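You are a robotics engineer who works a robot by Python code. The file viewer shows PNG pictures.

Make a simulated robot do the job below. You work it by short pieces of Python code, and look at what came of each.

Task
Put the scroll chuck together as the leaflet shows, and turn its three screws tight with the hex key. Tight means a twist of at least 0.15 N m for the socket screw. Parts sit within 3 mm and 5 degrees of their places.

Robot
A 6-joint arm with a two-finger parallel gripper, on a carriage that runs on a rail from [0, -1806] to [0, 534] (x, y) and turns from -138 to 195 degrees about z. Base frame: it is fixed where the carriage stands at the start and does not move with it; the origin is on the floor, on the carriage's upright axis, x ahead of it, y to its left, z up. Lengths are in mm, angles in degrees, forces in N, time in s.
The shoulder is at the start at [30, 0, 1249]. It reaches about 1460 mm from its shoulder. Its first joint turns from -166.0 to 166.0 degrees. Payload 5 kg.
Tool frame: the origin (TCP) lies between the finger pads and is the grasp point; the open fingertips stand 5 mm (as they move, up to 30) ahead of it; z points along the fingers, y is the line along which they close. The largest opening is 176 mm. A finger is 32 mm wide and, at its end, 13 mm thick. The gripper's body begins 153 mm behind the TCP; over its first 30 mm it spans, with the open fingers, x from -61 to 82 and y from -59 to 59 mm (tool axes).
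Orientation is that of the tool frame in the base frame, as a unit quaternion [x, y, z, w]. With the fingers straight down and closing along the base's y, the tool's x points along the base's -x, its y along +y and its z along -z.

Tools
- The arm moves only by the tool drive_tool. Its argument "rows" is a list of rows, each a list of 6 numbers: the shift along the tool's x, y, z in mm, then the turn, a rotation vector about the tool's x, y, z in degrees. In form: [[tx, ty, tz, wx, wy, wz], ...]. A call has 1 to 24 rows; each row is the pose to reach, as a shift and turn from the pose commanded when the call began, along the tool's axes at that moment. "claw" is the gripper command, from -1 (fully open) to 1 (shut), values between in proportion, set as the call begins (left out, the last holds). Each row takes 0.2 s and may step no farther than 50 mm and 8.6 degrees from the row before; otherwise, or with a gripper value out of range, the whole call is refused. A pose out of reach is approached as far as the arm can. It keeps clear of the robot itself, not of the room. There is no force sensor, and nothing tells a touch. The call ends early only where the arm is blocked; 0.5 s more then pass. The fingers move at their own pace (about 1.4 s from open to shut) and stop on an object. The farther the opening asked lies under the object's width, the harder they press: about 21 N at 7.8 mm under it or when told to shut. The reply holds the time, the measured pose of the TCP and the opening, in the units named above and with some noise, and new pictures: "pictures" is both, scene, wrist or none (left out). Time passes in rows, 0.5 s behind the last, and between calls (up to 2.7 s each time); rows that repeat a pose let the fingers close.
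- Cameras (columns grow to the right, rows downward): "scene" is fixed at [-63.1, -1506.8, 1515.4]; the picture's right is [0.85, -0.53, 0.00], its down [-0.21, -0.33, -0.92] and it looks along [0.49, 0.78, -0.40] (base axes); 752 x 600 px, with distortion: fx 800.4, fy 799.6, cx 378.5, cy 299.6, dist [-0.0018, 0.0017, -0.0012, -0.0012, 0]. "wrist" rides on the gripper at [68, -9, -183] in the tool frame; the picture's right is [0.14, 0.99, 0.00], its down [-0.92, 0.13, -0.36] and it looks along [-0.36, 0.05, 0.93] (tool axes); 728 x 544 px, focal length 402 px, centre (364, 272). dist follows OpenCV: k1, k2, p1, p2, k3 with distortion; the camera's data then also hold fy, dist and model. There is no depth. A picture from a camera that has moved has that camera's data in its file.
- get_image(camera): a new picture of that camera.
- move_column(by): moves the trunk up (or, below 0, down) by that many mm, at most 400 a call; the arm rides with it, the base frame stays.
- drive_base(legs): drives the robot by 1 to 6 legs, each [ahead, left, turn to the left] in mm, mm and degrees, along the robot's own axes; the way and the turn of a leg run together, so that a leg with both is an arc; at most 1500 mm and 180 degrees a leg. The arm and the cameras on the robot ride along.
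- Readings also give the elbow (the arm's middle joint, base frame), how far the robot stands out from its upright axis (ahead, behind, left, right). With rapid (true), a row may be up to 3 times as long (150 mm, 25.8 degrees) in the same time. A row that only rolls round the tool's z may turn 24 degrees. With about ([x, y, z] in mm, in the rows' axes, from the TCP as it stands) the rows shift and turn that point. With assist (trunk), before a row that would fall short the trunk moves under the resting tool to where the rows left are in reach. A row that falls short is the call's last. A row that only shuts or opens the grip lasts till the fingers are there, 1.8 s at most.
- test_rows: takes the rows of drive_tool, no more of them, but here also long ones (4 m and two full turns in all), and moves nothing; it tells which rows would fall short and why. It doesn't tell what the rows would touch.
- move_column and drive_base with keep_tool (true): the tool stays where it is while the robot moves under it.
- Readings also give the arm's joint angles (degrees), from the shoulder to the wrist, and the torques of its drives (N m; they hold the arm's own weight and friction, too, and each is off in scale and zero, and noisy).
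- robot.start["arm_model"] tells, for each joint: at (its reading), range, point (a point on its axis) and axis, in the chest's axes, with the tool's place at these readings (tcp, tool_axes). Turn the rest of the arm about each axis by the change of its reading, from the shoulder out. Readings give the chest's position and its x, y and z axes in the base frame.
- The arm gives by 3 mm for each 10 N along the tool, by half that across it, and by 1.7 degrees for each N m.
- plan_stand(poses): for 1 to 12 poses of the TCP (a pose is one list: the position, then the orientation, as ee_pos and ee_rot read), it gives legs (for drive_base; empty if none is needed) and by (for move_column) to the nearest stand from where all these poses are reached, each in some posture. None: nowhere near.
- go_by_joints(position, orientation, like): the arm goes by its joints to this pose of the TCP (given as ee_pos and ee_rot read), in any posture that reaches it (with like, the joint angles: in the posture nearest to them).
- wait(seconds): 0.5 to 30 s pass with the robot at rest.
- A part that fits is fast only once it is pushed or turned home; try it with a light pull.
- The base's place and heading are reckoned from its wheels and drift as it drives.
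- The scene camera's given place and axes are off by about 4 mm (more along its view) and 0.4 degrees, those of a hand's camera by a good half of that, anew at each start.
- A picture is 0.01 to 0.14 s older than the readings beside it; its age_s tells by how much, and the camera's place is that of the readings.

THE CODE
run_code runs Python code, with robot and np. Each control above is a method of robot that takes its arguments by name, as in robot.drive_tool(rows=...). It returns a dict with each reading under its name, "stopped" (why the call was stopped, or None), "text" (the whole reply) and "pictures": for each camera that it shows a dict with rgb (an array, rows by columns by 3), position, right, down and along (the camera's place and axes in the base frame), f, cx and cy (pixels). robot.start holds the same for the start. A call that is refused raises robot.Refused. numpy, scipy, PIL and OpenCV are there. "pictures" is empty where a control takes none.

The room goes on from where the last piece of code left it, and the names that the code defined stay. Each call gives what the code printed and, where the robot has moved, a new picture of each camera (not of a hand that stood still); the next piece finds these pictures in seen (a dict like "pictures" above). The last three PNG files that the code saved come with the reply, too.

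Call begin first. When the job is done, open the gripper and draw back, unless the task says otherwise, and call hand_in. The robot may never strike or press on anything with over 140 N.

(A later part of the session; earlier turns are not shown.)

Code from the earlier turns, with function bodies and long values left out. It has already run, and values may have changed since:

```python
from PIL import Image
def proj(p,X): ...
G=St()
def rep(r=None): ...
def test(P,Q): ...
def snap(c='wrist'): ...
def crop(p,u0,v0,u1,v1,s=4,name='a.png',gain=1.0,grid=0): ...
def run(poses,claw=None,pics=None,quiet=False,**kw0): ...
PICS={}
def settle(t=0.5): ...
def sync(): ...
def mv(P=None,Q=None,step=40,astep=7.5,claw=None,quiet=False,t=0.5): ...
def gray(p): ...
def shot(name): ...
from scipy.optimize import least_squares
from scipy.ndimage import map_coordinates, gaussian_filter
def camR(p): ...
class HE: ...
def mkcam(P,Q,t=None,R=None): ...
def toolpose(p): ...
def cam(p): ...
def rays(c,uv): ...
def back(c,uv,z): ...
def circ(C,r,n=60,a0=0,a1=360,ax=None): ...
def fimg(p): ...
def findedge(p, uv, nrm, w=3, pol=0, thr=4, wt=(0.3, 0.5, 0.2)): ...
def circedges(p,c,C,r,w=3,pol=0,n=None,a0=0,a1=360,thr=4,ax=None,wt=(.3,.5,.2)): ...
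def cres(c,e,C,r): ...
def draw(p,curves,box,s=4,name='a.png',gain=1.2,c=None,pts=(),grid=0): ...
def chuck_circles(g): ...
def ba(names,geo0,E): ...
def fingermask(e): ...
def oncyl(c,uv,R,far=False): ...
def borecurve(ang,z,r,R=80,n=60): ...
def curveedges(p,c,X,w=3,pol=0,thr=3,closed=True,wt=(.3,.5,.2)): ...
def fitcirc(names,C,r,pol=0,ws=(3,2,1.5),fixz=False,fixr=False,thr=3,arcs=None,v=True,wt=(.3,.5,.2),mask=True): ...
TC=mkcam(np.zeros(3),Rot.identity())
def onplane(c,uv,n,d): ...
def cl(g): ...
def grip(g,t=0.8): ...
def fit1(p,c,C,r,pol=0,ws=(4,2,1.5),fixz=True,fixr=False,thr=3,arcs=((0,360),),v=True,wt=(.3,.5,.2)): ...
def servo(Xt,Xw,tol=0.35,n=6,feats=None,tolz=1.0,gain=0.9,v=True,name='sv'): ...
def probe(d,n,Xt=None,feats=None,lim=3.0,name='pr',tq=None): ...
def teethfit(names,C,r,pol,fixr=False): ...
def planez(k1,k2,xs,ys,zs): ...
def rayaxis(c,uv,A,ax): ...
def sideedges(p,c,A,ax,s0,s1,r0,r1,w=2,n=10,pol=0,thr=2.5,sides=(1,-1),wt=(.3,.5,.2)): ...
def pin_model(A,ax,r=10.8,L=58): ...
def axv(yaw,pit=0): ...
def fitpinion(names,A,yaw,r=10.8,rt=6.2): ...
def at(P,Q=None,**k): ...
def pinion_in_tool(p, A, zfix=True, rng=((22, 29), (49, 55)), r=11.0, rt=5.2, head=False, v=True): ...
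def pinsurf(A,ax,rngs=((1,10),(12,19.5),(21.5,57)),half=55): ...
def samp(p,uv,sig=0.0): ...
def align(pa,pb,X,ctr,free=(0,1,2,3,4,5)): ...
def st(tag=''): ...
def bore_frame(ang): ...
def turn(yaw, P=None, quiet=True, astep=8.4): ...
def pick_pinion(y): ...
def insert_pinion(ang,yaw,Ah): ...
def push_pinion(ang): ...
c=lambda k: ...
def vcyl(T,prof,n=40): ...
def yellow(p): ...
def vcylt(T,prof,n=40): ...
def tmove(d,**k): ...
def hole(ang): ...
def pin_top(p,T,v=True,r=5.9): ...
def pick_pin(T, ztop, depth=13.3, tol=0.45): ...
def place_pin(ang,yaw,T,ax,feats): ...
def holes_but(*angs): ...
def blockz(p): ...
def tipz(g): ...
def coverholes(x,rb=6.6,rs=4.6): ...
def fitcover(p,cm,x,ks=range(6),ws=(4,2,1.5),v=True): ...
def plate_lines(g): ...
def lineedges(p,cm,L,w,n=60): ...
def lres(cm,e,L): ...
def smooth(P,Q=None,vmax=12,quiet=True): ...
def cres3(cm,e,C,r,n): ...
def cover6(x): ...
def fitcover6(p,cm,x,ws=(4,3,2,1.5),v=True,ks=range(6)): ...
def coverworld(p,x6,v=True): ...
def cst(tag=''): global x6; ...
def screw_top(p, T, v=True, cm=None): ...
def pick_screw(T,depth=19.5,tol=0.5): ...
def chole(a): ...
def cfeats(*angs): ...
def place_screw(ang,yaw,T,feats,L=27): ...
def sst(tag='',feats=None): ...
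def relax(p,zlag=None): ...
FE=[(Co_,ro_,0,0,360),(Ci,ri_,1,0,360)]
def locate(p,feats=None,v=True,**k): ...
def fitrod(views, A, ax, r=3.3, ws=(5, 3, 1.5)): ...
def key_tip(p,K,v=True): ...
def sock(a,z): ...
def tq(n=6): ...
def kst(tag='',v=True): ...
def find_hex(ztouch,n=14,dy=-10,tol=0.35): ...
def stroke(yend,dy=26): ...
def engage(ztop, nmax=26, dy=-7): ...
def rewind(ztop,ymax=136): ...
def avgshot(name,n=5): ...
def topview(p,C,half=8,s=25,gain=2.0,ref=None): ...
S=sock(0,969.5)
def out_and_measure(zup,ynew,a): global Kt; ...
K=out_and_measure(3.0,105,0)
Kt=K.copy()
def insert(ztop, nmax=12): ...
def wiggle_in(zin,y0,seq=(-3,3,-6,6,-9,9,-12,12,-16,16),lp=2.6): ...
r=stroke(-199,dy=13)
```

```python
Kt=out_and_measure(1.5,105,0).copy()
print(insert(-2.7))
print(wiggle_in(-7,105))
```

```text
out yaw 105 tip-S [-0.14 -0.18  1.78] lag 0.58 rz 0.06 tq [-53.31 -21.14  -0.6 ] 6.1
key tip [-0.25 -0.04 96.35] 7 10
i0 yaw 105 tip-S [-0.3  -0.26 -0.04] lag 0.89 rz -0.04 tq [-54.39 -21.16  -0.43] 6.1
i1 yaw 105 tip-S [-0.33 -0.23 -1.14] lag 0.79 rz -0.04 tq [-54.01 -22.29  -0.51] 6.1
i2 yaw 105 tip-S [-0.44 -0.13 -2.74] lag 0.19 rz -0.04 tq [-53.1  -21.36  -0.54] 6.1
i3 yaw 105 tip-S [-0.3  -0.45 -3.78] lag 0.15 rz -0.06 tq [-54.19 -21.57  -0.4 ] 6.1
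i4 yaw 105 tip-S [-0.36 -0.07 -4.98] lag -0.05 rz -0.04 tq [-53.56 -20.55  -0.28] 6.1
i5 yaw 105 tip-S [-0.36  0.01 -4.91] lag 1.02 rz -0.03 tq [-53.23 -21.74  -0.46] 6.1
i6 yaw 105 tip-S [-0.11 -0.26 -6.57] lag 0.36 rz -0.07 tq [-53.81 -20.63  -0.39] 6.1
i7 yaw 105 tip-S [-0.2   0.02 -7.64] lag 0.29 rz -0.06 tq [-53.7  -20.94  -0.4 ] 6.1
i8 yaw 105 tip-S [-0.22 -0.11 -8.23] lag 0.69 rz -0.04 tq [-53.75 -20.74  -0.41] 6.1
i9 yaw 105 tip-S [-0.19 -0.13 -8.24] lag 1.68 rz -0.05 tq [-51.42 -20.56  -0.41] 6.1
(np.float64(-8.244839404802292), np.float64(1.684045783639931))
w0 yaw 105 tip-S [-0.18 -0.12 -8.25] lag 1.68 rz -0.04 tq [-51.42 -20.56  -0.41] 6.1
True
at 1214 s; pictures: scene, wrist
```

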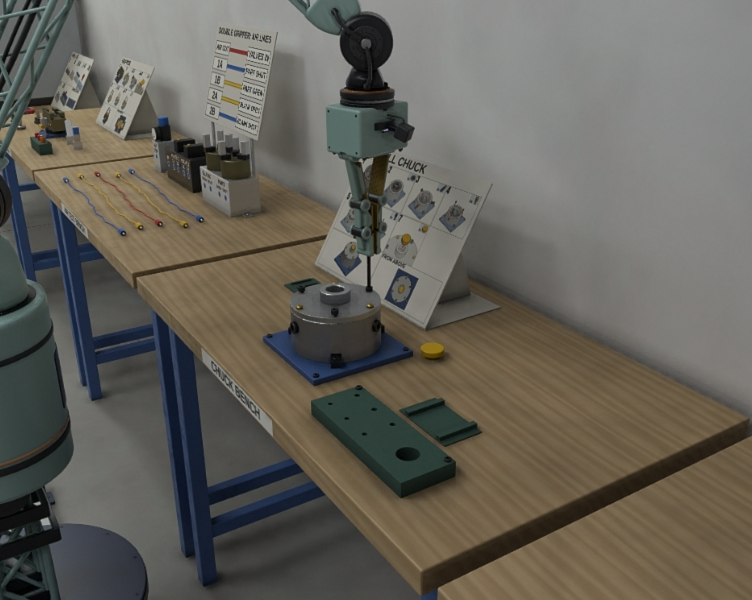

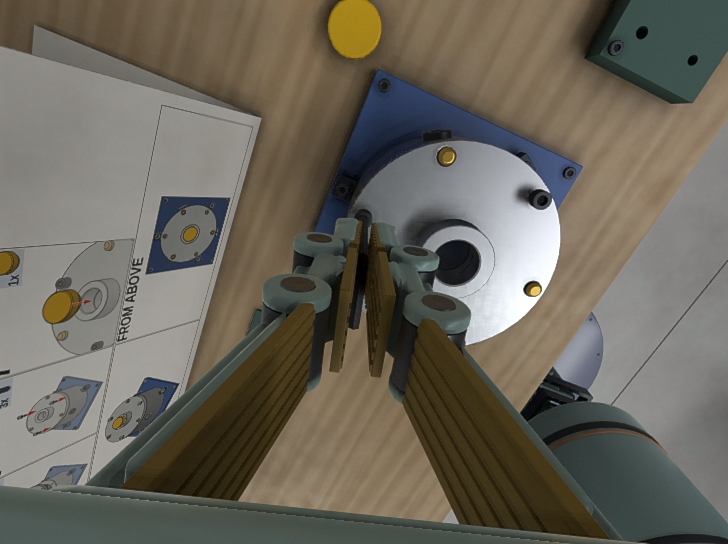

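```python
r=stroke(-199,dy=10)
print(r)
```

```text
yaw 95 tip-S [-0.17 -0.08 -8.23] lag 1.69 rz -0.01 tq [-52.   -20.88  -0.4 ] 6.1
 yaw 85 tip-S [ 0.09 -0.01 -8.11] lag 1.82 rz 0.08 tq [-52.52 -20.44  -0.39] 6.1
 yaw 75 tip-S [ 0.16  0.06 -8.18] lag 1.75 rz 0.04 tq [-52.3  -19.89  -0.47] 6.1
 yaw 65 tip-S [ 0.23  0.02 -8.36] lag 1.57 rz 0.03 tq [-51.41 -20.45  -0.53] 6.1
 yaw 55 tip-S [ 0.33 -0.05 -8.19] lag 1.74 rz -0.09 tq [-51.48 -20.03  -0.43] 6.1
 yaw 45 tip-S [-0.17 -0.12 -8.19] lag 1.74 rz -0.24 tq [-51.46 -19.58  -0.38] 6.1
 yaw 35 tip-S [-0.09 -0.17 -8.1 ] lag 1.84 rz 0.19 tq [-50.96 -20.38  -0.38] 6.1
 yaw 25 tip-S [-0.06 -0.18 -8.17] lag 1.76 rz 0.21 tq [-51.75 -19.42  -0.33] 6.1
 yaw 15 tip-S [-0.02 -0.19 -8.13] lag 1.8 rz -0.21 tq [-51.14 -19.75  -0.42] 6.1
 yaw 5 tip-S [-0.15 -0.09 -8.18] lag 1.75 rz 0.17 tq [-50.41 -19.68  -0.39] 6.1
 yaw -5 tip-S [-0.12 -0.02 -8.19] lag 1.74 rz -0.06 tq [-50.24 -19.59  -0.36] 6.1
 yaw -15 tip-S [-0.1   0.04 -8.25] lag 1.68 rz 0.05 tq [-51.63 -20.72  -0.31] 6.1
 yaw -25 tip-S [-0.05  0.1  -8.31] lag 1.62 rz 0.07 tq [-51.2  -20.7   -0.41] 6.1
 yaw -35 tip-S [ 0.15 -0.01 -8.42] lag 1.51 rz 0.2 tq [-51.1  -20.36  -0.4 ] 6.1
 yaw -45 tip-S [ 0.18  0.05 -8.42] lag 1.52 rz -0.11 tq [-51.24 -19.98  -0.33] 6.1
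 yaw -55 tip-S [ 0.19  0.01 -8.46] lag 1.47 rz -0.12 tq [-50.99 -20.91  -0.46] 6.1
 yaw -65 tip-S [ 0.13  0.03 -8.57] lag 1.36 rz -0.09 tq [-53.28 -21.29  -0.42] 6.1
 yaw -75 tip-S [ 0.14  0.09 -8.67] lag 1.27 rz 0.16 tq [-53.92 -22.17  -0.44] 6.1
 yaw -85 tip-S [ 0.11  0.08 -8.81] lag 1.13 rz 0.16 tq [-51.44 -20.48  -0.38] 6.1
 yaw -95 tip-S [ 0.24  0.05 -8.74] lag 1.2 rz -0.18 tq [-51.6  -19.31  -0.36] 6.1
 yaw -105 tip-S [ 0.22  0.1  -8.77] lag 1.17 rz -0.12 tq [-51.24 -20.25  -0.37] 6.1
 yaw -115 tip-S [ 0.04  0.08 -8.95] lag 0.99 rz -0.19 tq [-52.02 -20.61  -0.48] 6.1
 yaw -125 tip-S [ 0.51 -0.01 -7.75] lag 2.19 rz 0.35 tq [-52.28 -20.17  -0.34] 6.1
 yaw -135 tip-S [ 0.29  0.15 -7.64] lag 2.29 rz 0.01 tq [-52.17 -19.95  -0.23] 6.1
 yaw -145 tip-S [ 0.19  0.41 -8.09] lag 1.84 rz 0.24 tq [-54.47 -22.69  -0.17] 6.4
 yaw -155 tip-S [ 0.32  0.28 -8.48] lag 1.45 rz 0.38 tq [-53.62 -23.15  -0.34] 6.4
 yaw -165 tip-S [ 0.34  0.33 -8.57] lag 1.36 rz 0.06 tq [-54.43 -21.68  -0.12] 6.4
resistance
True
at 1243 s; pictures: scene, wrist
```

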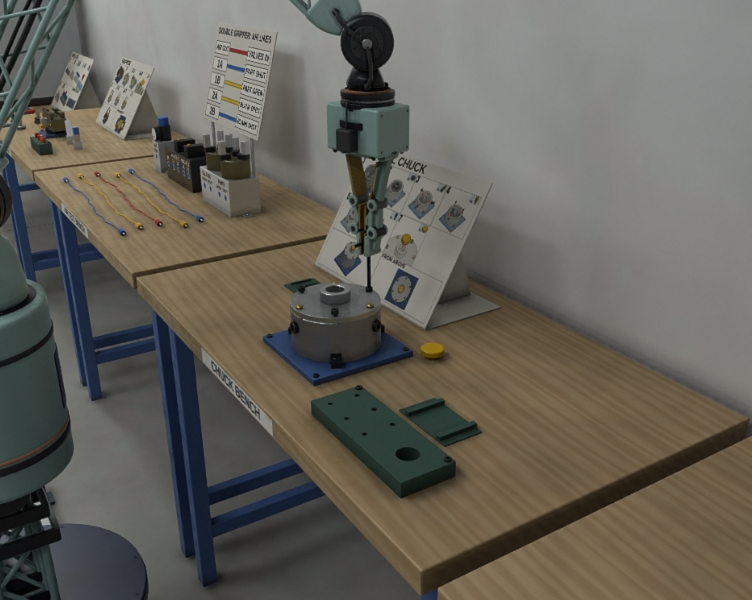

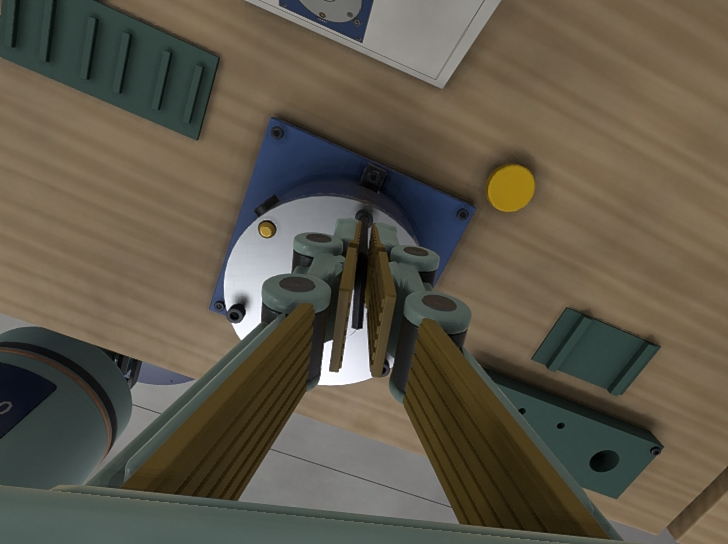

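```python
def tq6(n=16):
    rs=[robot.wait(seconds=0.5) for i in range(n)]; G.last=rs[-1]
    t=np.array([r['joint torques'][6] for r in rs]); g=np.mean([r['finger_gap'] for r in rs]); j=np.mean([r['joint angles'][6] for r in rs])
    return round(t.mean(),3),round(t.std()/np.sqrt(n),3),round(g,2),round(j,2)
print(G.yaw,tq6())
p=avgshot('t0'); crop(p,320,190,410,340,6,'a.png',gain=1.5)
for k in range(3):
    turn(G.yaw-5); print(G.yaw,tq6(12)); kst()
    if G.last['finger_gap']>6.9: break
p=avgshot('t1'); crop(p,320,190,410,340,6,'b.png',gain=1.5)
```

```text
-165 (np.float64(-0.271), np.float64(0.021), np.float64(6.4), np.float64(133.0))
-170 (np.float64(-0.218), np.float64(0.016), np.float64(6.6), np.float64(137.5))
 yaw -170 tip-S [ 0.43  0.85 -8.32] lag 1.61 rz 0.06 tq [-53.55 -20.86  -0.1 ] 6.6
-175 (np.float64(-0.183), np.float64(0.022), np.float64(6.6), np.float64(142.3))
 yaw -175 tip-S [ 0.78  0.8  -8.37] lag 1.56 rz 0.21 tq [-51.73 -20.62  -0.21] 6.6
-180 (np.float64(-0.141), np.float64(0.016), np.float64(6.6), np.float64(146.9))
 yaw -180 tip-S [ 1.15  0.36 -8.41] lag 1.52 rz 0.44 tq [-51.76 -20.79  -0.21] 6.6
at 1272 s; pictures: scene, wrist, a.png, b.png
```

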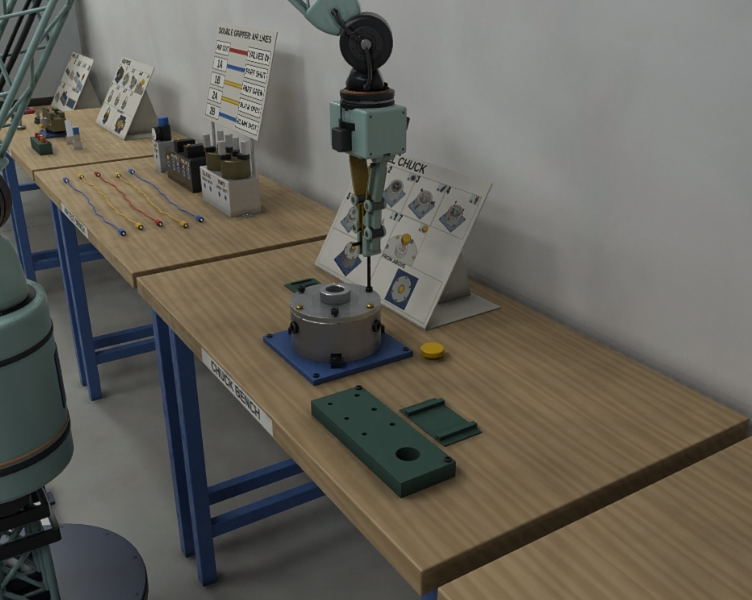

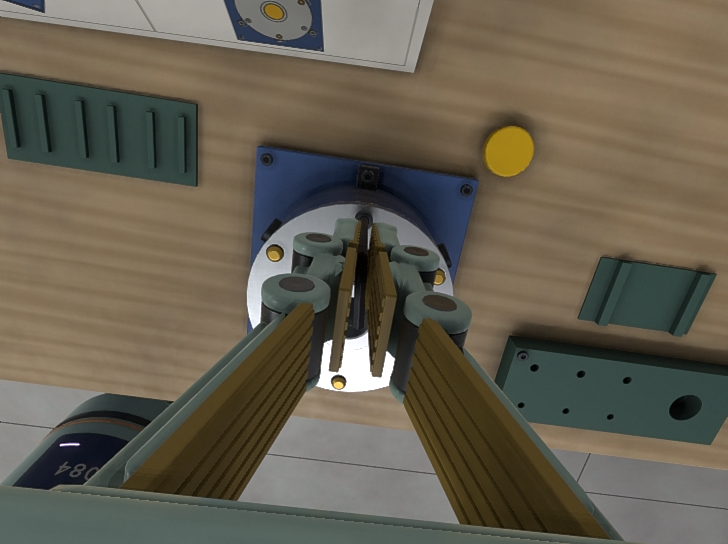

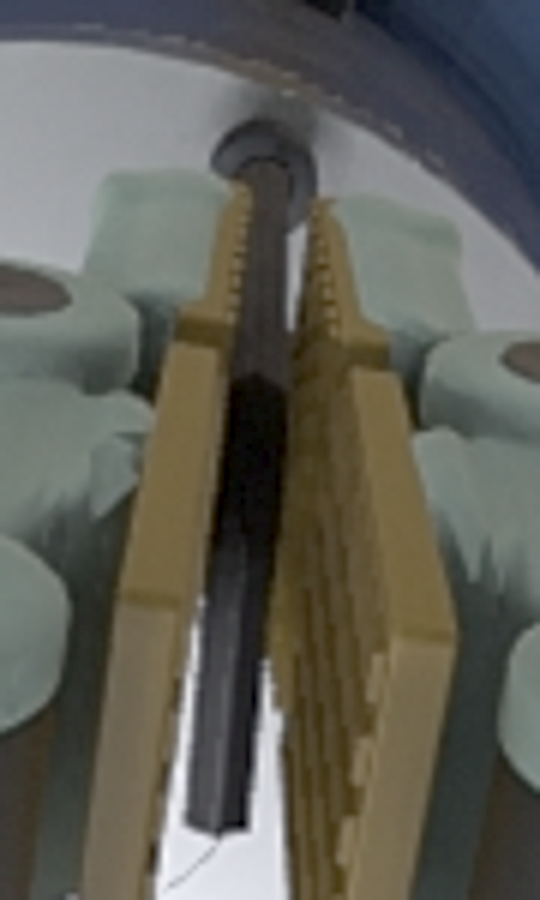

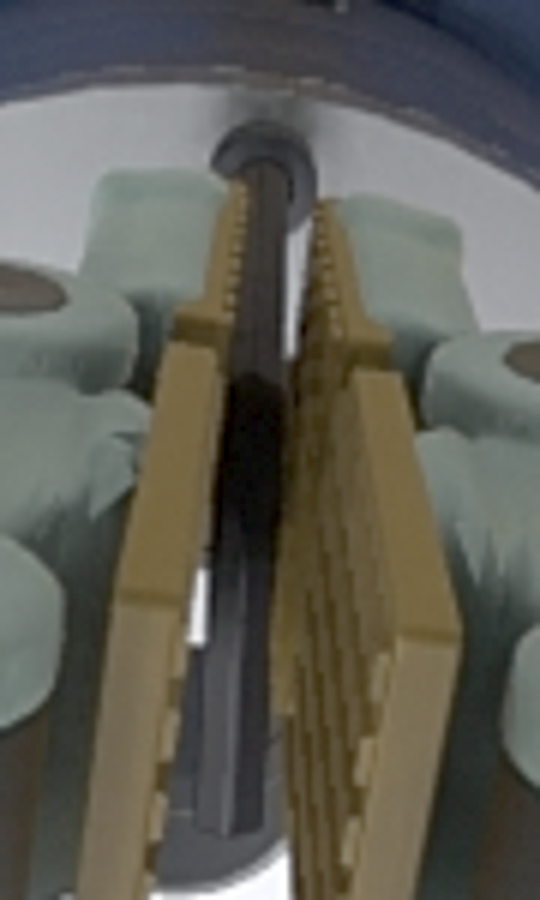

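```python
turn(G.yaw-5); print(G.yaw,tq6(16)); kst()
y_end0=G.yaw
turn(G.yaw+5); print('eased',G.yaw,tq6(16)); kst()
```

```text
-185 (np.float64(-0.163), np.float64(0.018), np.float64(7.63), np.float64(152.16))
 yaw -185 tip-S [ 1.54  0.41 -8.37] lag 1.56 rz 0.33 tq [-52.01 -20.61  -0.23] 7.2
eased -180 (np.float64(-0.314), np.float64(0.018), np.float64(5.7), np.float64(147.7))
 yaw -180 tip-S [ 1.17  0.11 -8.63] lag 1.3 rz 0.09 tq [-53.42 -22.08  -0.29] 5.7
at 1291 s; pictures: scene, wrist
```

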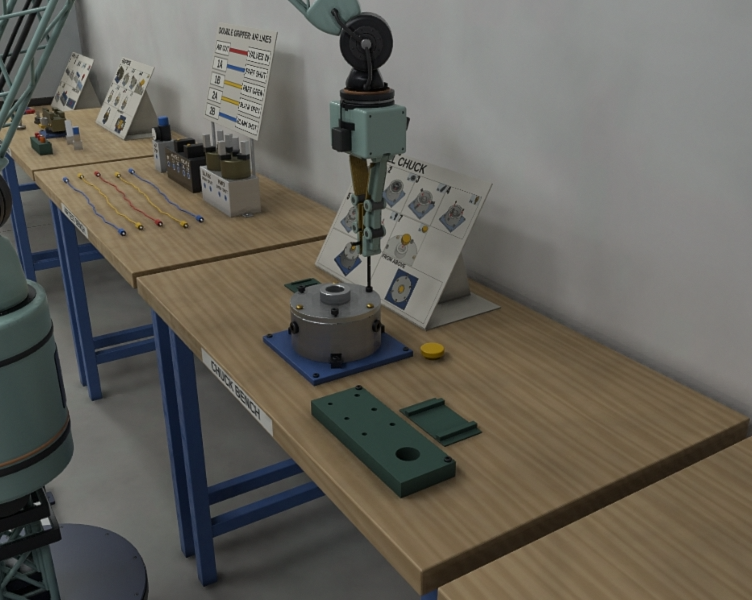

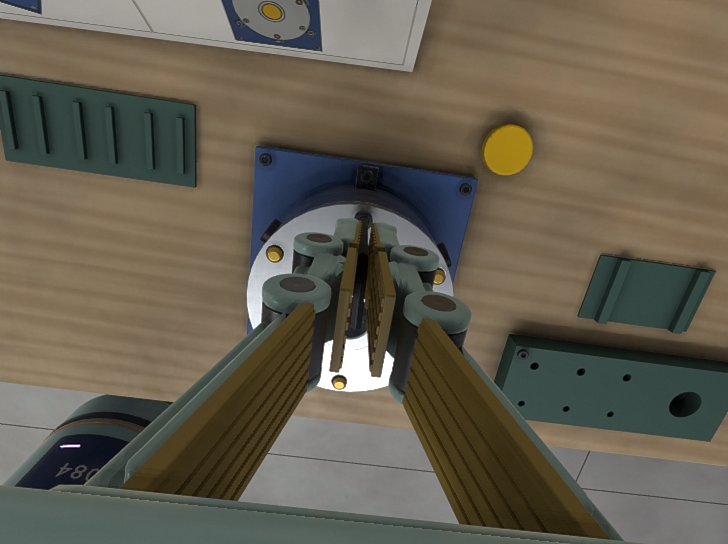

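```python
turn(G.yaw+2); print('eased',G.yaw,tq6(10))
mv(G.P+[0,0,14],step=3,quiet=True); kst('out'); print('free',tq6(16))
mv(G.P+[0,0,22],quiet=True); print(G.P)
S=sock(120,969.5)
turn(100,[S[0],S[1],1102]); print(G.last['joint angles'])
mv(G.P+[12,-20,-18],quiet=True)
p=avgshot('kt'); K=key_tip(p,Kt,v=False); K=key_tip(p,K)
u,v=proj(TC,Kt); crop(p,u-50,v-50,u+50,v+50,8,'a.png',gain=1.3)
```

```text
eased -178 (np.float64(-0.39), np.float64(0.011), np.float64(5.7), np.float64(145.6))
out yaw -178 tip-S [ 0.73 -0.08  5.22] lag 1.15 rz 0.1 tq [-53.4  -21.9   -0.44] 5.7
free (np.float64(-0.411), np.float64(0.016), np.float64(5.7), np.float64(145.6))
[ 631.55 -374.84 1091.92]
[32.5, 15.8, 0.0, 118.7, -0.1, 45.5, -132.6]
key tip [-1.15  0.12 96.35] 7 10
at 1317 s; pictures: scene, wrist, a.png
```

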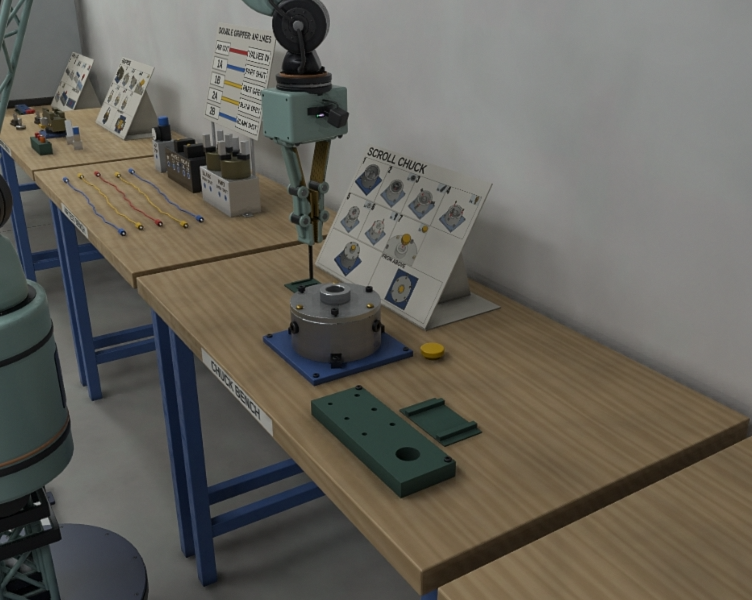

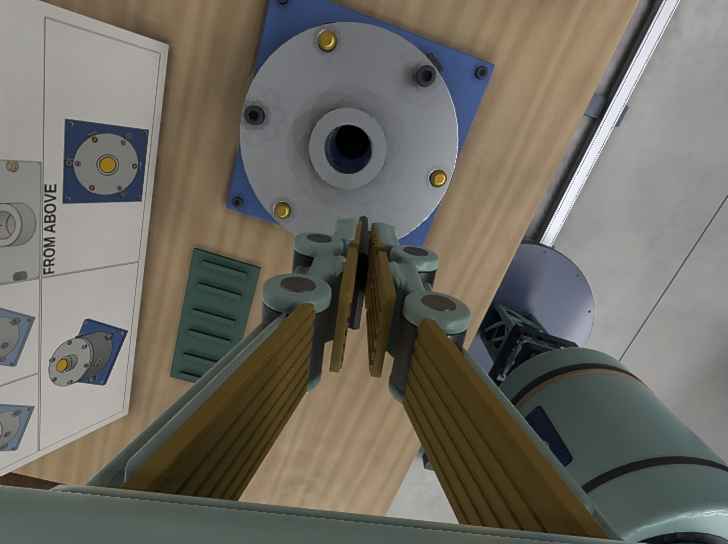

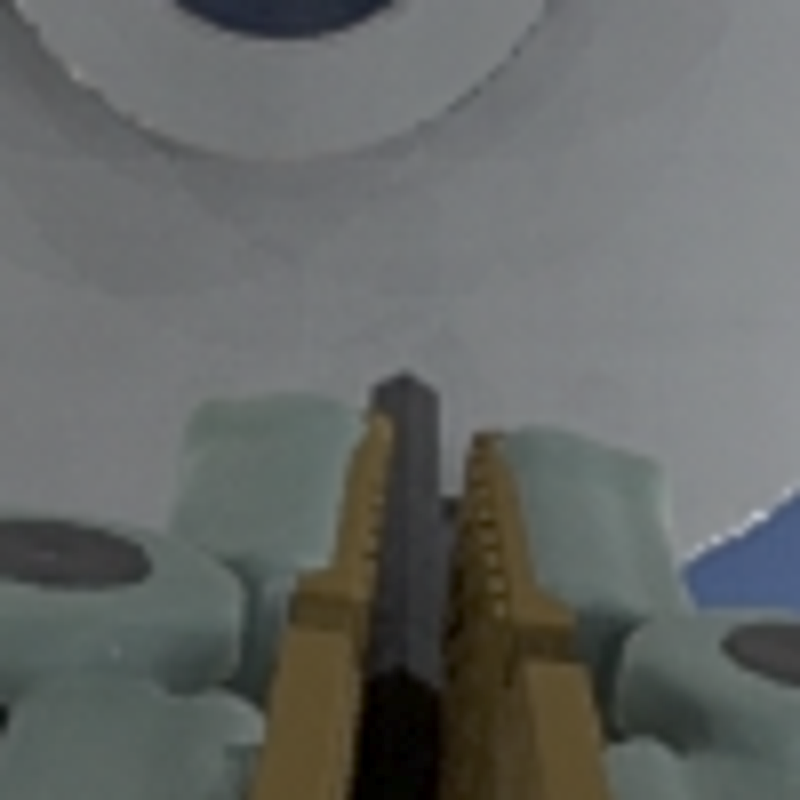

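```python
Kt=K.copy()
ims=[]
for a in (0,120,240):
    p=PICS['so%d'%a]; C=sock(a,969.3)
    V=topview(p,C,half=7,s=30); ims.append(V)
    im=p.get('avg',p['rgb'].astype(float)).mean(-1)
    # darkest blob centre then 6th harmonic
    best=None
    th=np.radians(np.arange(0,360,5))
    for z in (969.3,968.0):
        def ring(c,r): 
            X=np.stack([c[0]+r*np.cos(th),c[1]+r*np.sin(th),np.full_like(th,z)],-1); uv=proj(cam(p),X); return map_coordinates(im,[uv[:,1],uv[:,0]],order=3)
        s=least_squares(lambda c:np.concatenate([ring(c,r)-ring(c,r).mean() for r in (2.8,3.2,3.6,4.0)]),C[:2])
        out=[]
        for r in (2.8,3.1,3.4,3.7,4.0):
            h=(ring(s.x,r)*np.exp(6j*th)).mean(); out.append((r,round(abs(h),2),round((np.degrees(np.angle(-h))/6)%60,1)))
        print(a,z,s.x-C[:2],[(float(a_),float(b_),float(c_)) for a_,b_,c_ in out])
Image.fromarray(np.hstack(ims)).save('a.png')
```

```text
0 969.3 [-0.16  0.03] [(2.8, 1.22, 50.3), (3.1, 0.98, 58.1), (3.4, 1.02, 9.6), (3.7, 0.34, 21.7), (4.0, 0.32, 33.0)]
0 968.0 [-0.16  0.03] [(2.8, 1.2, 50.1), (3.1, 1.0, 57.2), (3.4, 1.04, 9.1), (3.7, 0.37, 19.9), (4.0, 0.35, 32.9)]
120 969.3 [-0.34  0.06] [(2.8, 0.52, 6.5), (3.1, 1.14, 12.2), (3.4, 1.32, 14.8), (3.7, 0.79, 18.3), (4.0, 0.09, 56.7)]
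120 968.0 [-0.34  0.06] [(2.8, 0.5, 6.0), (3.1, 1.12, 12.1), (3.4, 1.34, 14.7), (3.7, 0.85, 18.0), (4.0, 0.05, 2.8)]
240 969.3 [-0.32 -0.14] [(2.8, 0.7, 42.9), (3.1, 0.72, 29.1), (3.4, 1.05, 19.3), (3.7, 0.63, 7.4), (4.0, 0.2, 53.2)]
240 968.0 [-0.32 -0.13] [(2.8, 0.7, 43.1), (3.1, 0.7, 30.1), (3.4, 1.06, 20.0), (3.7, 0.65, 8.4), (4.0, 0.24, 55.6)]
at 1317 s; pictures: a.png
```

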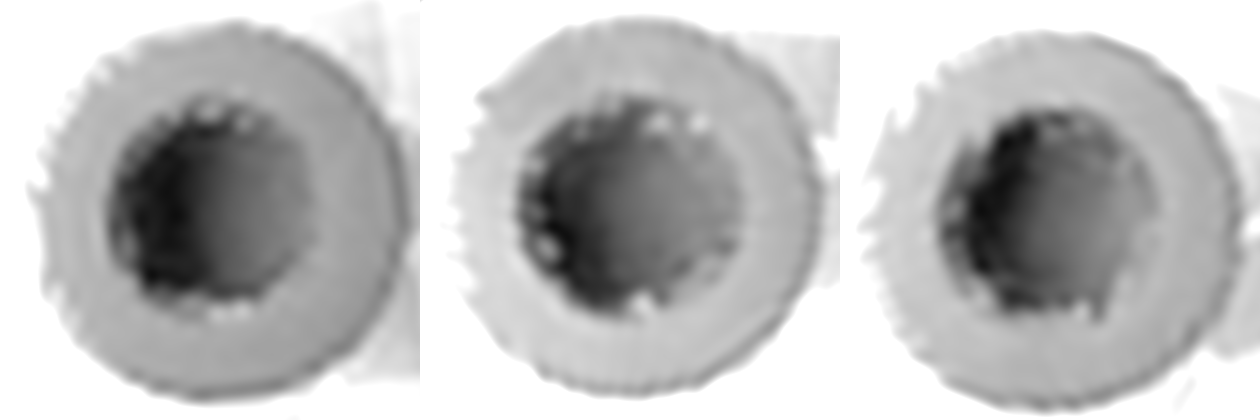

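```python
def search(ztop,dy=-6,nmax=22,lp=2.6):
    for n in range(nmax):
        for j in range(8):
            e,l,p=kst('s%d'%n)
            if e[2]<ztop-4.3 and l>1.0: return True
            if l>lp: break
            mv(G.P+[0,0,-0.8],quiet=True)
        if np.hypot(*e[:2])>0.6: mv(G.P+np.r_[np.clip(-e[:2]*0.5,-.4,.4),0],quiet=True)
        turn(G.yaw+dy)
    return False
mv(G.P+[-12,20,0],quiet=True); turn(134)
at([S[0],S[1],S[2]+96.35+7],step=12,quiet=True)
print(insert(1.0))
print(search(1.0,nmax=12))
```

```text
i0 yaw 134 tip-S [0.08 0.33 3.71] lag 1.5 rz 0.06 tq [-42.19 -19.91  -0.26] 5.7
(np.float64(3.7134275962270067), np.float64(1.5023918493263864))
s0 yaw 134 tip-S [0.08 0.34 3.7 ] lag 1.48 rz 0.06 tq [-42.19 -19.91  -0.26] 5.7
s0 yaw 134 tip-S [-0.47 -0.52  2.59] lag 1.18 rz 0.08 tq [-43.02 -20.2   -0.33] 5.7
s0 yaw 134 tip-S [-0.47 -0.51  1.42] lag 0.81 rz 0.06 tq [-42.48 -20.22  -0.56] 5.7
s0 yaw 134 tip-S [-0.48 -0.51  0.39] lag 0.58 rz 0.08 tq [-42.16 -20.15  -0.46] 5.7
s0 yaw 134 tip-S [-0.48 -0.52  0.02] lag 1.01 rz 0.07 tq [-42.05 -19.45  -0.27] 5.7
s0 yaw 134 tip-S [-0.04  0.01  0.03] lag 1.81 rz 0.07 tq [-40.56 -18.07  -0.6 ] 5.7
s0 yaw 134 tip-S [ 0.01  0.02 -0.01] lag 2.58 rz 0.07 tq [-39.41 -16.79  -0.36] 5.7
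s0 yaw 134 tip-S [ 0.05  0.03 -0.07] lag 3.32 rz 0.08 tq [-37.74 -17.41  -0.44] 5.7
s1 yaw 128 tip-S [ 0.12  0.06 -0.09] lag 3.3 rz 0.09 tq [-38.08 -17.24  -0.36] 5.7
s2 yaw 122 tip-S [ 0.11 -0.02 -0.11] lag 3.28 rz 0.05 tq [-37.72 -17.39  -0.44] 5.7
s3 yaw 116 tip-S [ 0.1  -0.04 -0.18] lag 3.21 rz 0.05 tq [-39.11 -17.43  -0.51] 5.7
s4 yaw 110 tip-S [ 0.13  0.04 -0.13] lag 3.26 rz 0.06 tq [-39.59 -17.45  -0.37] 5.7
s5 yaw 104 tip-S [ 0.1  -0.01 -0.25] lag 3.14 rz 0.05 tq [-38.88 -17.9   -0.33] 5.7
s6 yaw 98 tip-S [ 0.13  0.06 -0.2 ] lag 3.19 rz 0.06 tq [-39.24 -17.46  -0.33] 5.7
s7 yaw 92 tip-S [ 0.11  0.05 -0.27] lag 3.12 rz 0.06 tq [-38.55 -18.36  -0.34] 5.7
s8 yaw 86 tip-S [ 0.11  0.04 -0.37] lag 3.03 rz 0.05 tq [-39.61 -17.    -0.47] 5.7
s9 yaw 80 tip-S [ 0.11  0.39 -0.72] lag 2.67 rz 0.02 tq [-40.5  -18.39  -0.28] 5.7
s10 yaw 74 tip-S [ 0.11  0.39 -0.78] lag 2.61 rz 0.04 tq [-38.78 -17.8   -0.37] 5.7
s11 yaw 68 tip-S [ 0.14  0.35 -0.8 ] lag 2.59 rz -0.02 tq [-38.83 -18.3   -0.54] 5.7
s11 yaw 68 tip-S [ 0.14  0.35 -0.84] lag 3.35 rz -0.02 tq [-37.87 -16.82  -0.37] 5.7
False
at 1342 s; pictures: scene, wrist
```

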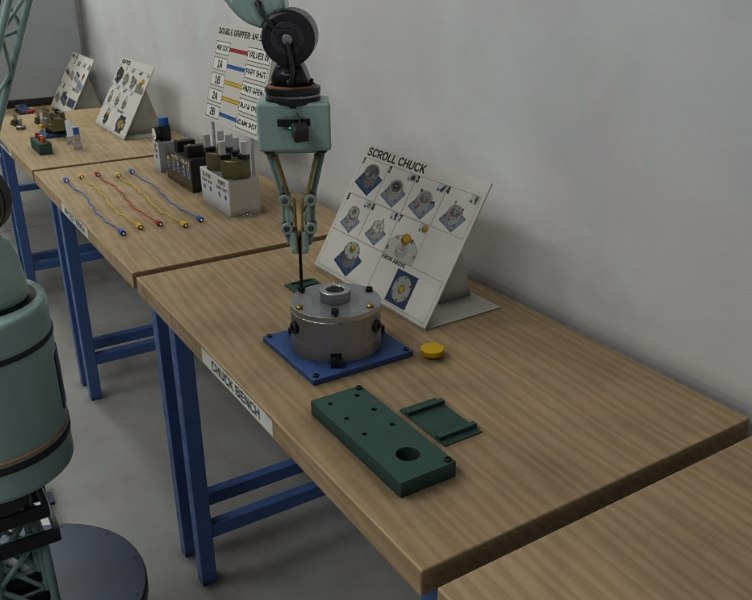

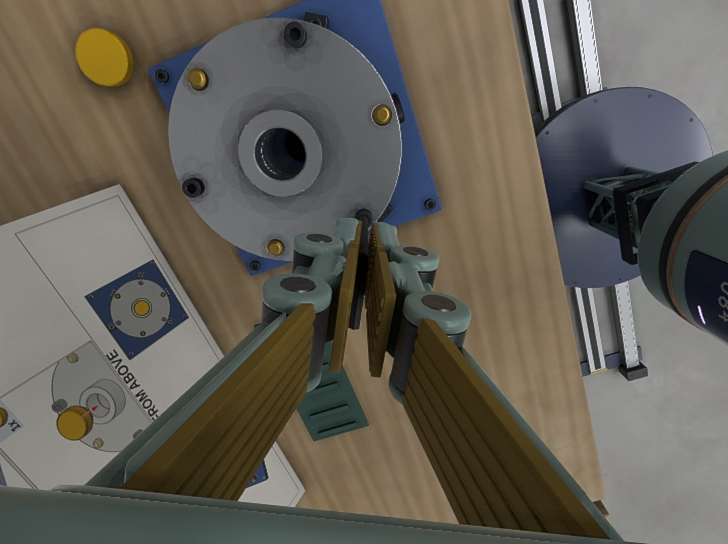

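```python
def peck(zledge,ys,lp=2.9):
    for y in ys:
        e,l,p=kst(v=False)
        mv(G.P+[0,0,l-0.9+zledge+2.2-e[2]],step=3,quiet=True); turn(y)
        for j in range(16):
            e,l,p=kst('p%d'%j,v=False)
            if l>lp or (e[2]<zledge-3 and l>1.8): break
            d=np.clip(-e[:2]*0.5,-.35,.35) if e[2]>zledge+0.5 else np.zeros(2)
            mv(G.P+np.r_[d,-0.9],quiet=True)
        e,l,p=kst('peck')
        if e[2]<zledge-2: return True
    return False
print(peck(-0.5,[134,122,110,98,86]))
```

```text
peck yaw 134 tip-S [-0.44  0.34 -0.66] lag 3.04 rz 0.1 tq [-39.61 -17.87  -0.45] 5.7
peck yaw 122 tip-S [-0.01  0.52 -0.27] lag 3.43 rz 0.02 tq [-39.47 -18.51  -0.37] 5.7
peck yaw 110 tip-S [ 0.31  0.15 -0.93] lag 3.66 rz 0.18 tq [-39.38 -19.1   -0.42] 5.7
peck yaw 98 tip-S [-0.24 -0.18 -5.14] lag 2.17 rz 0.17 tq [-42.93 -19.6   -0.42] 5.7
True
at 1375 s; pictures: scene, wrist
```

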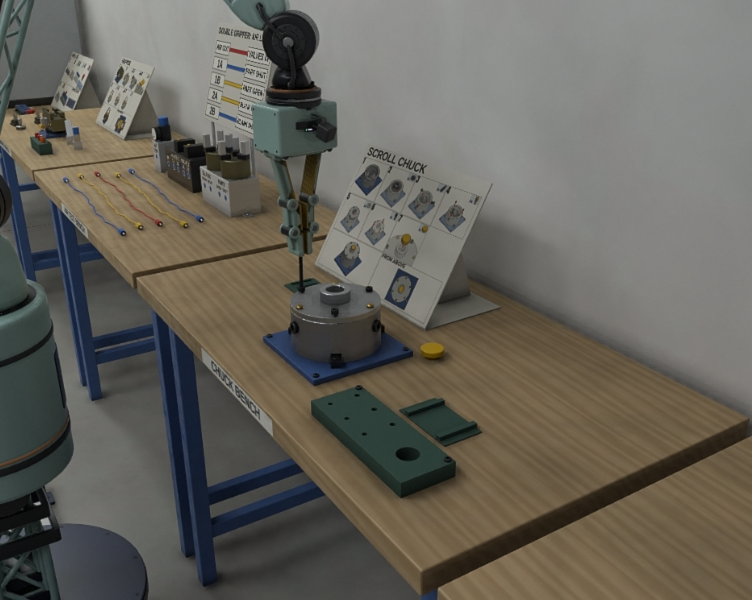

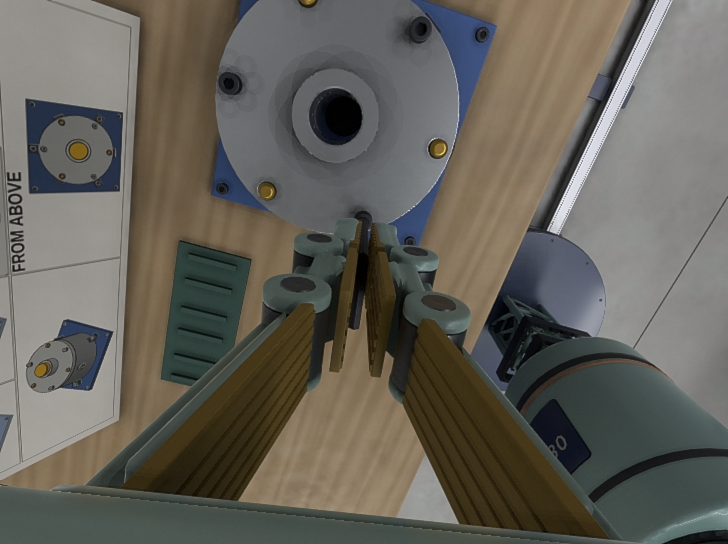

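```python
def stroke(yend,dy=26):
    while G.yaw>yend+1e-6:
        turn(max(yend,G.yaw-dy)); e,l,p=kst()
        if G.last['finger_gap']>6.5 or abs(G.last['joint torques'][6]+0.41)>0.24:
            t=tq6(6); print('check',t)
            if t[2]>6.5 or abs(t[0]+0.41)>0.13: print('resistance'); return True
    return False
def reenter(zbot,ynew,a):
    global Kt
    Kt=out_and_measure(zbot+5.5+3.5,ynew,a).copy()
    servo(Kt,S+[0,0,zbot+5.5+1.5],tol=0.4,tolz=0.9,n=5,gain=0.6,feats=FE,v=False)
    for j in range(18):
        e,l,p=kst(v=False)
        if l>2.9 or (e[2]<zbot+0.6 and l>1.7): break
        d=np.clip(-e[:2]*0.5,-.35,.35) if e[2]>zbot+3 else np.zeros(2)
        mv(G.P+np.r_[d,-0.9],quiet=True)
    e,l,p=kst('in?')
    return e[2]<zbot+1.5
r=stroke(-199,dy=40)
if not r: print(reenter(-6.2,105,120))
```

```text
yaw 58 tip-S [ 0.02 -0.24 -5.46] lag 1.84 rz 0.07 tq [-43.65 -20.87  -0.42] 5.7
 yaw 18 tip-S [ 1.37  0.01 -5.76] lag 1.55 rz 0.25 tq [-43.88 -19.52  -0.42] 5.7
 yaw -22 tip-S [ 1.62 -0.78 -5.92] lag 1.39 rz 0.38 tq [-42.73 -19.68  -0.54] 5.7
 yaw -62 tip-S [ 0.89 -1.47 -6.09] lag 1.22 rz 0.19 tq [-42.87 -19.56  -0.45] 5.7
 yaw -102 tip-S [ 0.23 -1.88 -5.9 ] lag 1.4 rz -0.18 tq [-41.08 -21.27  -0.41] 5.7
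 yaw -142 tip-S [-0.4  -1.4  -6.14] lag 1.17 rz 0.17 tq [-42.45 -21.35  -0.39] 5.7
 yaw -182 tip-S [-0.41 -0.46 -6.26] lag 1.05 rz 0.32 tq [-42.9  -20.4   -0.42] 5.7
 yaw -199 tip-S [ 0.08 -0.46 -6.13] lag 1.18 rz 0.13 tq [-43.57 -19.06  -0.44] 5.7
out yaw 105 tip-S [-0.18 -1.2   2.78] lag 0.28 rz -0.35 tq [-42.69 -19.2   -0.45] 5.7
key tip [-1.84  0.07 96.35] 7 10
in? yaw 105 tip-S [ 0.08  0.17 -6.23] lag 2.52 rz 0.16 tq [-40.83 -20.18  -0.45] 5.7
True
at 1407 s; pictures: scene, wrist
```

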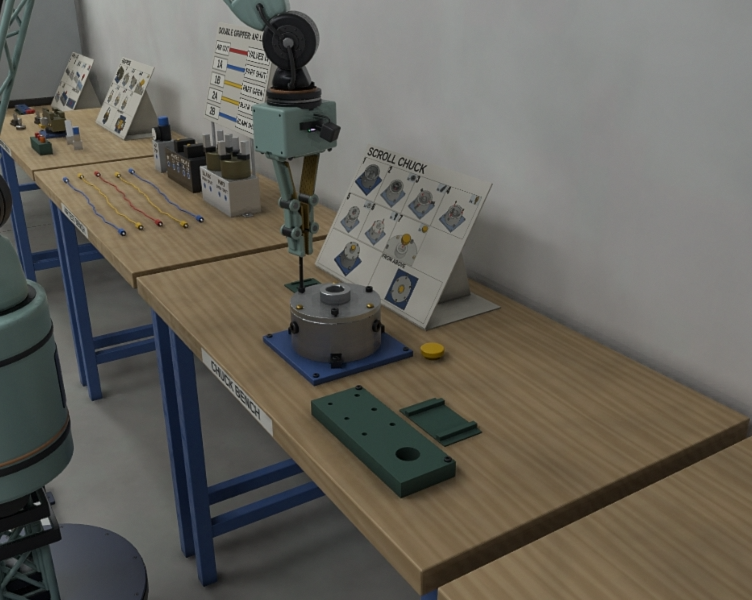

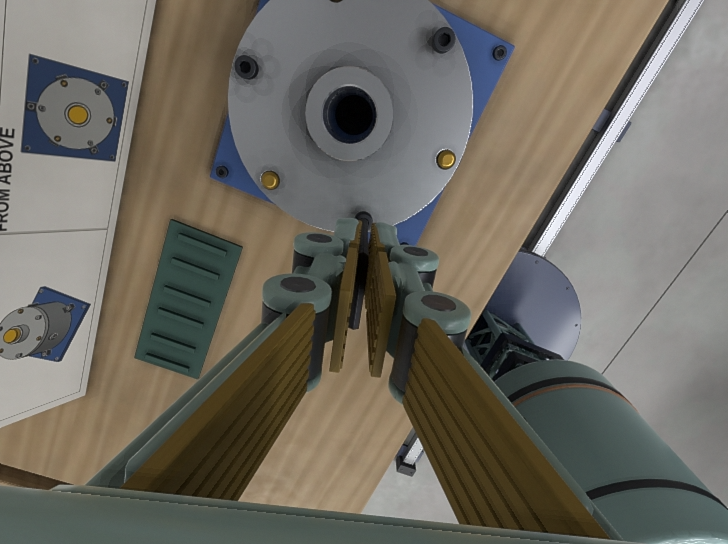

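```python
def centre_axis():
    global Kt
    d=G.R.apply([Kt[0],0,0]); d[2]=0
    mv(G.P+d,quiet=True); Kt=np.array([0,Kt[1],Kt[2]]); kst('centred')
centre_axis()
r=stroke(-199,dy=40)
if not r:
    ok=reenter(-7.3,105,120); print(ok)
    if ok:
        centre_axis(); r=stroke(-199,dy=26)
```

```text
centred yaw 105 tip-S [ 0.31 -0.94 -6.19] lag 2.56 rz 0.17 tq [-40.43 -17.64  -0.29] 5.7
 yaw 65 tip-S [-0.12 -0.18 -6.51] lag 2.24 rz 0.05 tq [-41.68 -18.59  -0.43] 5.7
 yaw 25 tip-S [-0.08 -0.14 -6.86] lag 1.89 rz -0.13 tq [-41.31 -18.28  -0.32] 5.7
 yaw -15 tip-S [-0.2   0.26 -6.92] lag 1.83 rz -0.03 tq [-41.4  -18.11  -0.31] 5.7
 yaw -55 tip-S [-0.14  0.36 -7.33] lag 1.43 rz -0.05 tq [-41.36 -18.54  -0.33] 5.7
 yaw -95 tip-S [ 0.28  0.97 -7.03] lag 1.72 rz -0.05 tq [-40.97 -18.55  -0.44] 5.7
 yaw -135 tip-S [ 0.62  0.51 -7.2 ] lag 1.55 rz -0.11 tq [-40.83 -18.01  -0.31] 5.7
 yaw -175 tip-S [ 0.61  0.05 -7.43] lag 1.32 rz 0.1 tq [-39.85 -18.18  -0.34] 5.7
 yaw -199 tip-S [ 0.42 -0.16 -7.36] lag 1.39 rz -0.03 tq [-40.33 -17.66  -0.36] 5.7
out yaw 105 tip-S [1.04 0.39 1.75] lag 0.35 rz 0.09 tq [-43.11 -19.37  -0.4 ] 5.7
key tip [-0.85  0.06 96.35] 7 10
in? yaw 105 tip-S [-0.42  0.06 -7.2 ] lag 1.72 rz 0.03 tq [-43.07 -19.11  -0.34] 5.7
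True
centred yaw 105 tip-S [-0.2  -0.77 -7.21] lag 1.72 rz 0.03 tq [-43.06 -19.18  -0.43] 5.7
 yaw 79 tip-S [-0.34 -0.5  -7.47] lag 1.46 rz -0.34 tq [-41.14 -18.81  -0.47] 5.7
 yaw 53 tip-S [-0.44 -0.38 -7.7 ] lag 1.23 rz 0.1 tq [-42.48 -20.72  -0.43] 5.7
 yaw 27 tip-S [-0.5  -0.39 -7.94] lag 0.99 rz 0.12 tq [-43.18 -19.73  -0.36] 5.7
 yaw 1 tip-S [-0.23 -0.2  -7.86] lag 1.06 rz 0.23 tq [-41.05 -19.73  -0.32] 5.7
 yaw -25 tip-S [-0.05 -0.25 -8.09] lag 0.84 rz 0.14 tq [-43.87 -18.94  -0.44] 5.7
 yaw -51 tip-S [-0.11  0.03 -8.24] lag 0.69 rz 0.16 tq [-43.01 -19.35  -0.62] 5.7
 yaw -77 tip-S [-0.02  0.16 -8.16] lag 0.77 rz 0.32 tq [-43.05 -19.59  -0.45] 5.7
 yaw -103 tip-S [-0.06  0.22 -8.04] lag 0.89 rz 0.07 tq [-43.05 -19.03  -0.45] 5.7
 yaw -129 tip-S [-0.11 -0.17 -8.1 ] lag 0.82 rz 0.28 tq [-43.08 -19.63  -0.29] 5.7
 yaw -155 tip-S [-0.18 -0.21 -8.41] lag 0.52 rz 0.38 tq [-41.9  -19.46  -0.32] 5.7
 yaw -181 tip-S [-0.18 -0.12 -8.4 ] lag 0.53 rz 0.3 tq [-42.85 -19.07  -0.35] 5.7
 yaw -199 tip-S [-0.41 -0.16 -8.4 ] lag 0.53 rz 0.2 tq [-43.07 -19.58  -0.35] 5.7
at 1455 s; pictures: scene, wrist
```

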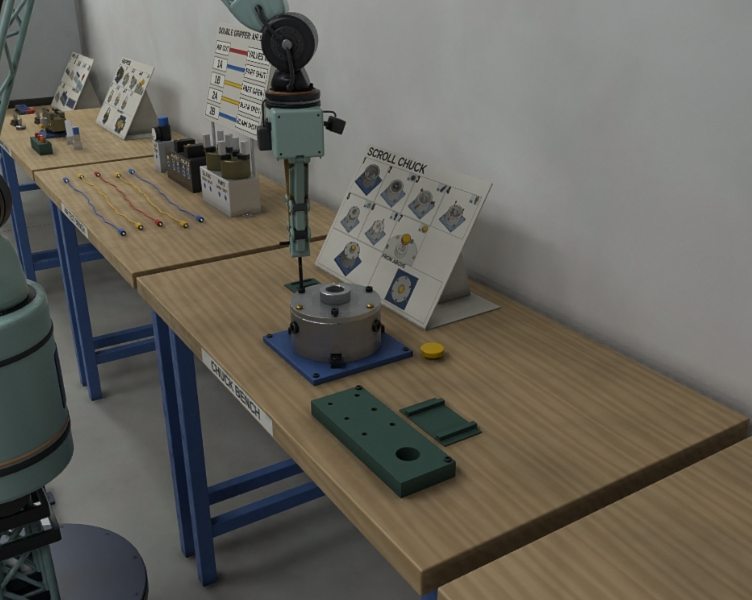

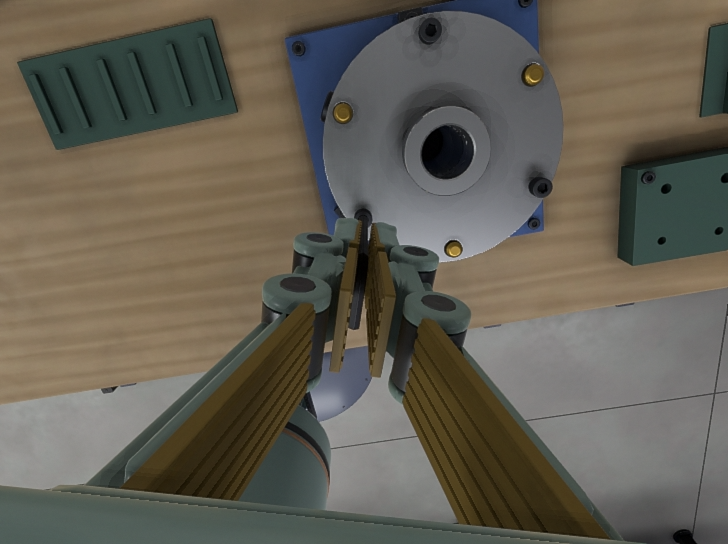

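```python
ok=reenter(-8.35,105,120); print(ok)
if ok:
    centre_axis(); r=stroke(-199,dy=10); print(r)
```

```text
out yaw 105 tip-S [ 0.16 -0.73  0.94] lag 0.59 rz -0.21 tq [-42.6  -19.6   -0.45] 5.7
key tip [-0.58 -0.   96.35] 7 10
in? yaw 105 tip-S [-0.03  0.17 -8.31] lag 2.43 rz -0.24 tq [-41.75 -18.94  -0.44] 5.7
True
centred yaw 105 tip-S [-0.25 -0.24 -8.37] lag 2.36 rz -0.23 tq [-41.77 -16.87  -0.41] 5.7
 yaw 95 tip-S [-0.27 -0.26 -8.36] lag 2.38 rz 0.16 tq [-41.49 -18.08  -0.48] 5.7
 yaw 85 tip-S [-0.32 -0.2  -8.49] lag 2.24 rz -0.04 tq [-41.13 -17.61  -0.43] 5.7
 yaw 75 tip-S [-0.33 -0.21 -8.53] lag 2.21 rz 0.03 tq [-40.5  -18.18  -0.5 ] 5.7
 yaw 65 tip-S [-0.09 -0.24 -8.66] lag 2.08 rz 0.16 tq [-40.42 -18.5   -0.29] 5.7
 yaw 55 tip-S [ 0.23  0.35 -8.72] lag 2.01 rz -0.11 tq [-40.21 -19.11  -0.4 ] 5.7
 yaw 45 tip-S [ 0.32  0.31 -8.86] lag 1.88 rz -0.02 tq [-40.47 -18.    -0.36] 5.7
 yaw 35 tip-S [ 0.46  0.19 -8.9 ] lag 1.84 rz 0.05 tq [-40.72 -18.57  -0.32] 5.7
 yaw 25 tip-S [ 0.56  0.11 -9.06] lag 1.68 rz 0.15 tq [-40.67 -18.41  -0.48] 5.7
 yaw 15 tip-S [ 0.57  0.02 -9.14] lag 1.6 rz -0.12 tq [-40.7  -18.04  -0.37] 5.7
 yaw 5 tip-S [ 0.51 -0.05 -8.9 ] lag 1.84 rz -0.13 tq [-40.33 -18.05  -0.53] 5.7
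 yaw -5 tip-S [ 0.28  0.05 -8.89] lag 1.84 rz -0.1 tq [-40.56 -17.77  -0.38] 5.7
 yaw -15 tip-S [ 0.35 -0.02 -8.96] lag 1.78 rz 0.27 tq [-40.8  -18.31  -0.41] 5.7
 yaw -25 tip-S [-0.5   0.39 -9.13] lag 1.61 rz -0.21 tq [-40.95 -17.5   -0.24] 5.7
 yaw -35 tip-S [-0.4   0.32 -9.28] lag 1.46 rz -0.09 tq [-40.51 -17.49  -0.31] 5.7
 yaw -45 tip-S [-0.35  0.32 -9.39] lag 1.35 rz 0.08 tq [-40.64 -17.75  -0.36] 5.7
 yaw -55 tip-S [-0.61  0.53 -9.37] lag 1.37 rz 0.04 tq [-40.54 -18.31  -0.34] 5.7
 yaw -65 tip-S [-0.61  0.44 -9.35] lag 1.39 rz 0.4 tq [-41.53 -19.37  -0.28] 5.7
 yaw -75 tip-S [-0.35  0.42 -9.2 ] lag 1.54 rz 0.11 tq [-40.58 -18.84  -0.33] 6.3
 yaw -85 tip-S [-0.67  0.27 -9.15] lag 1.58 rz 0.18 tq [-40.84 -18.52  -0.39] 6.3
 yaw -95 tip-S [-0.81  0.53 -8.93] lag 1.81 rz 0.54 tq [-41.04 -17.6   -0.12] 6.3
check (np.float64(-0.23), np.float64(0.027), np.float64(6.3), np.float64(62.1))
resistance
True
at 1502 s; pictures: scene, wrist
```

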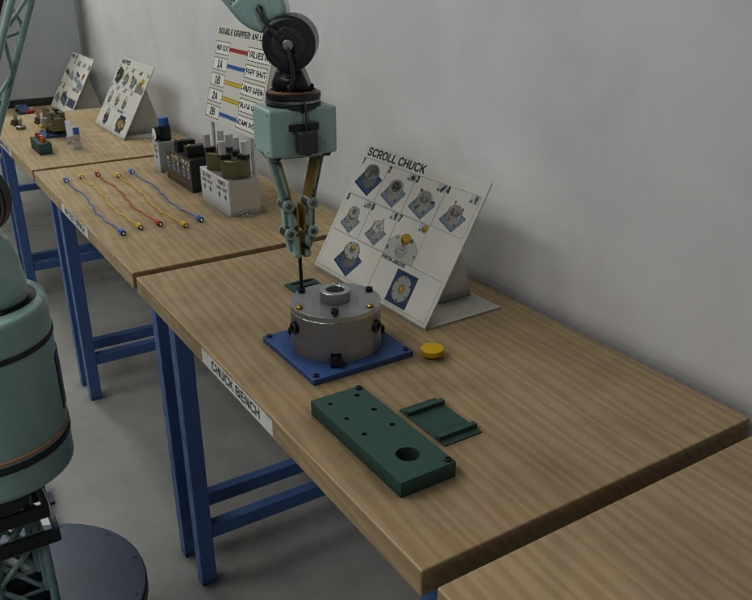

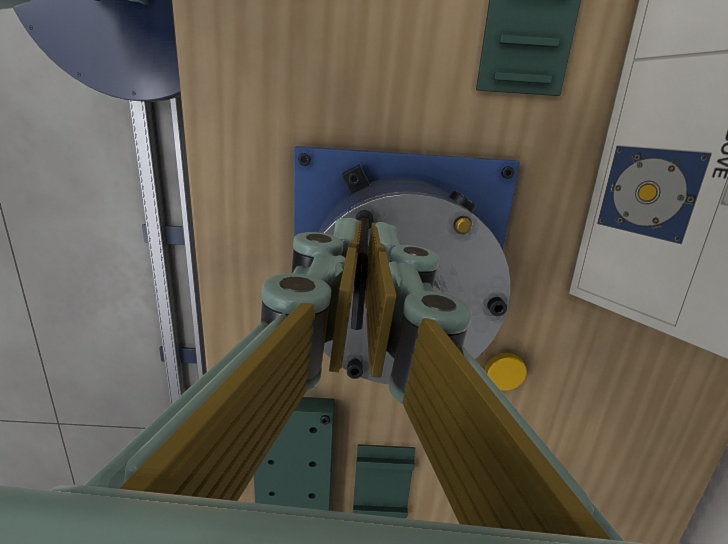

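```python
def finish(nmax=10):
    for k in range(nmax):
        turn(G.yaw-4); t=tq6(14); print(G.yaw,'twist',round(t[0]+0.411,3),t[1:])
        if t[2]>7.1: break
    kst()
finish()
```

```text
-99 twist 0.182 (np.float64(0.016), np.float64(6.51), np.float64(66.81))
-103 twist 0.137 (np.float64(0.015), np.float64(6.5), np.float64(70.5))
-107 twist 0.195 (np.float64(0.019), np.float64(6.76), np.float64(74.5))
-111 twist 0.202 (np.float64(0.026), np.float64(6.9), np.float64(78.31))
-115 twist 0.236 (np.float64(0.02), np.float64(7.01), np.float64(82.11))
-119 twist 0.238 (np.float64(0.021), np.float64(7.27), np.float64(86.15))
 yaw -119 tip-S [-0.52  1.08 -9.21] lag 1.52 rz 0.51 tq [-41.5  -18.86  -0.29] 6.9
at 1551 s; pictures: scene, wrist
```

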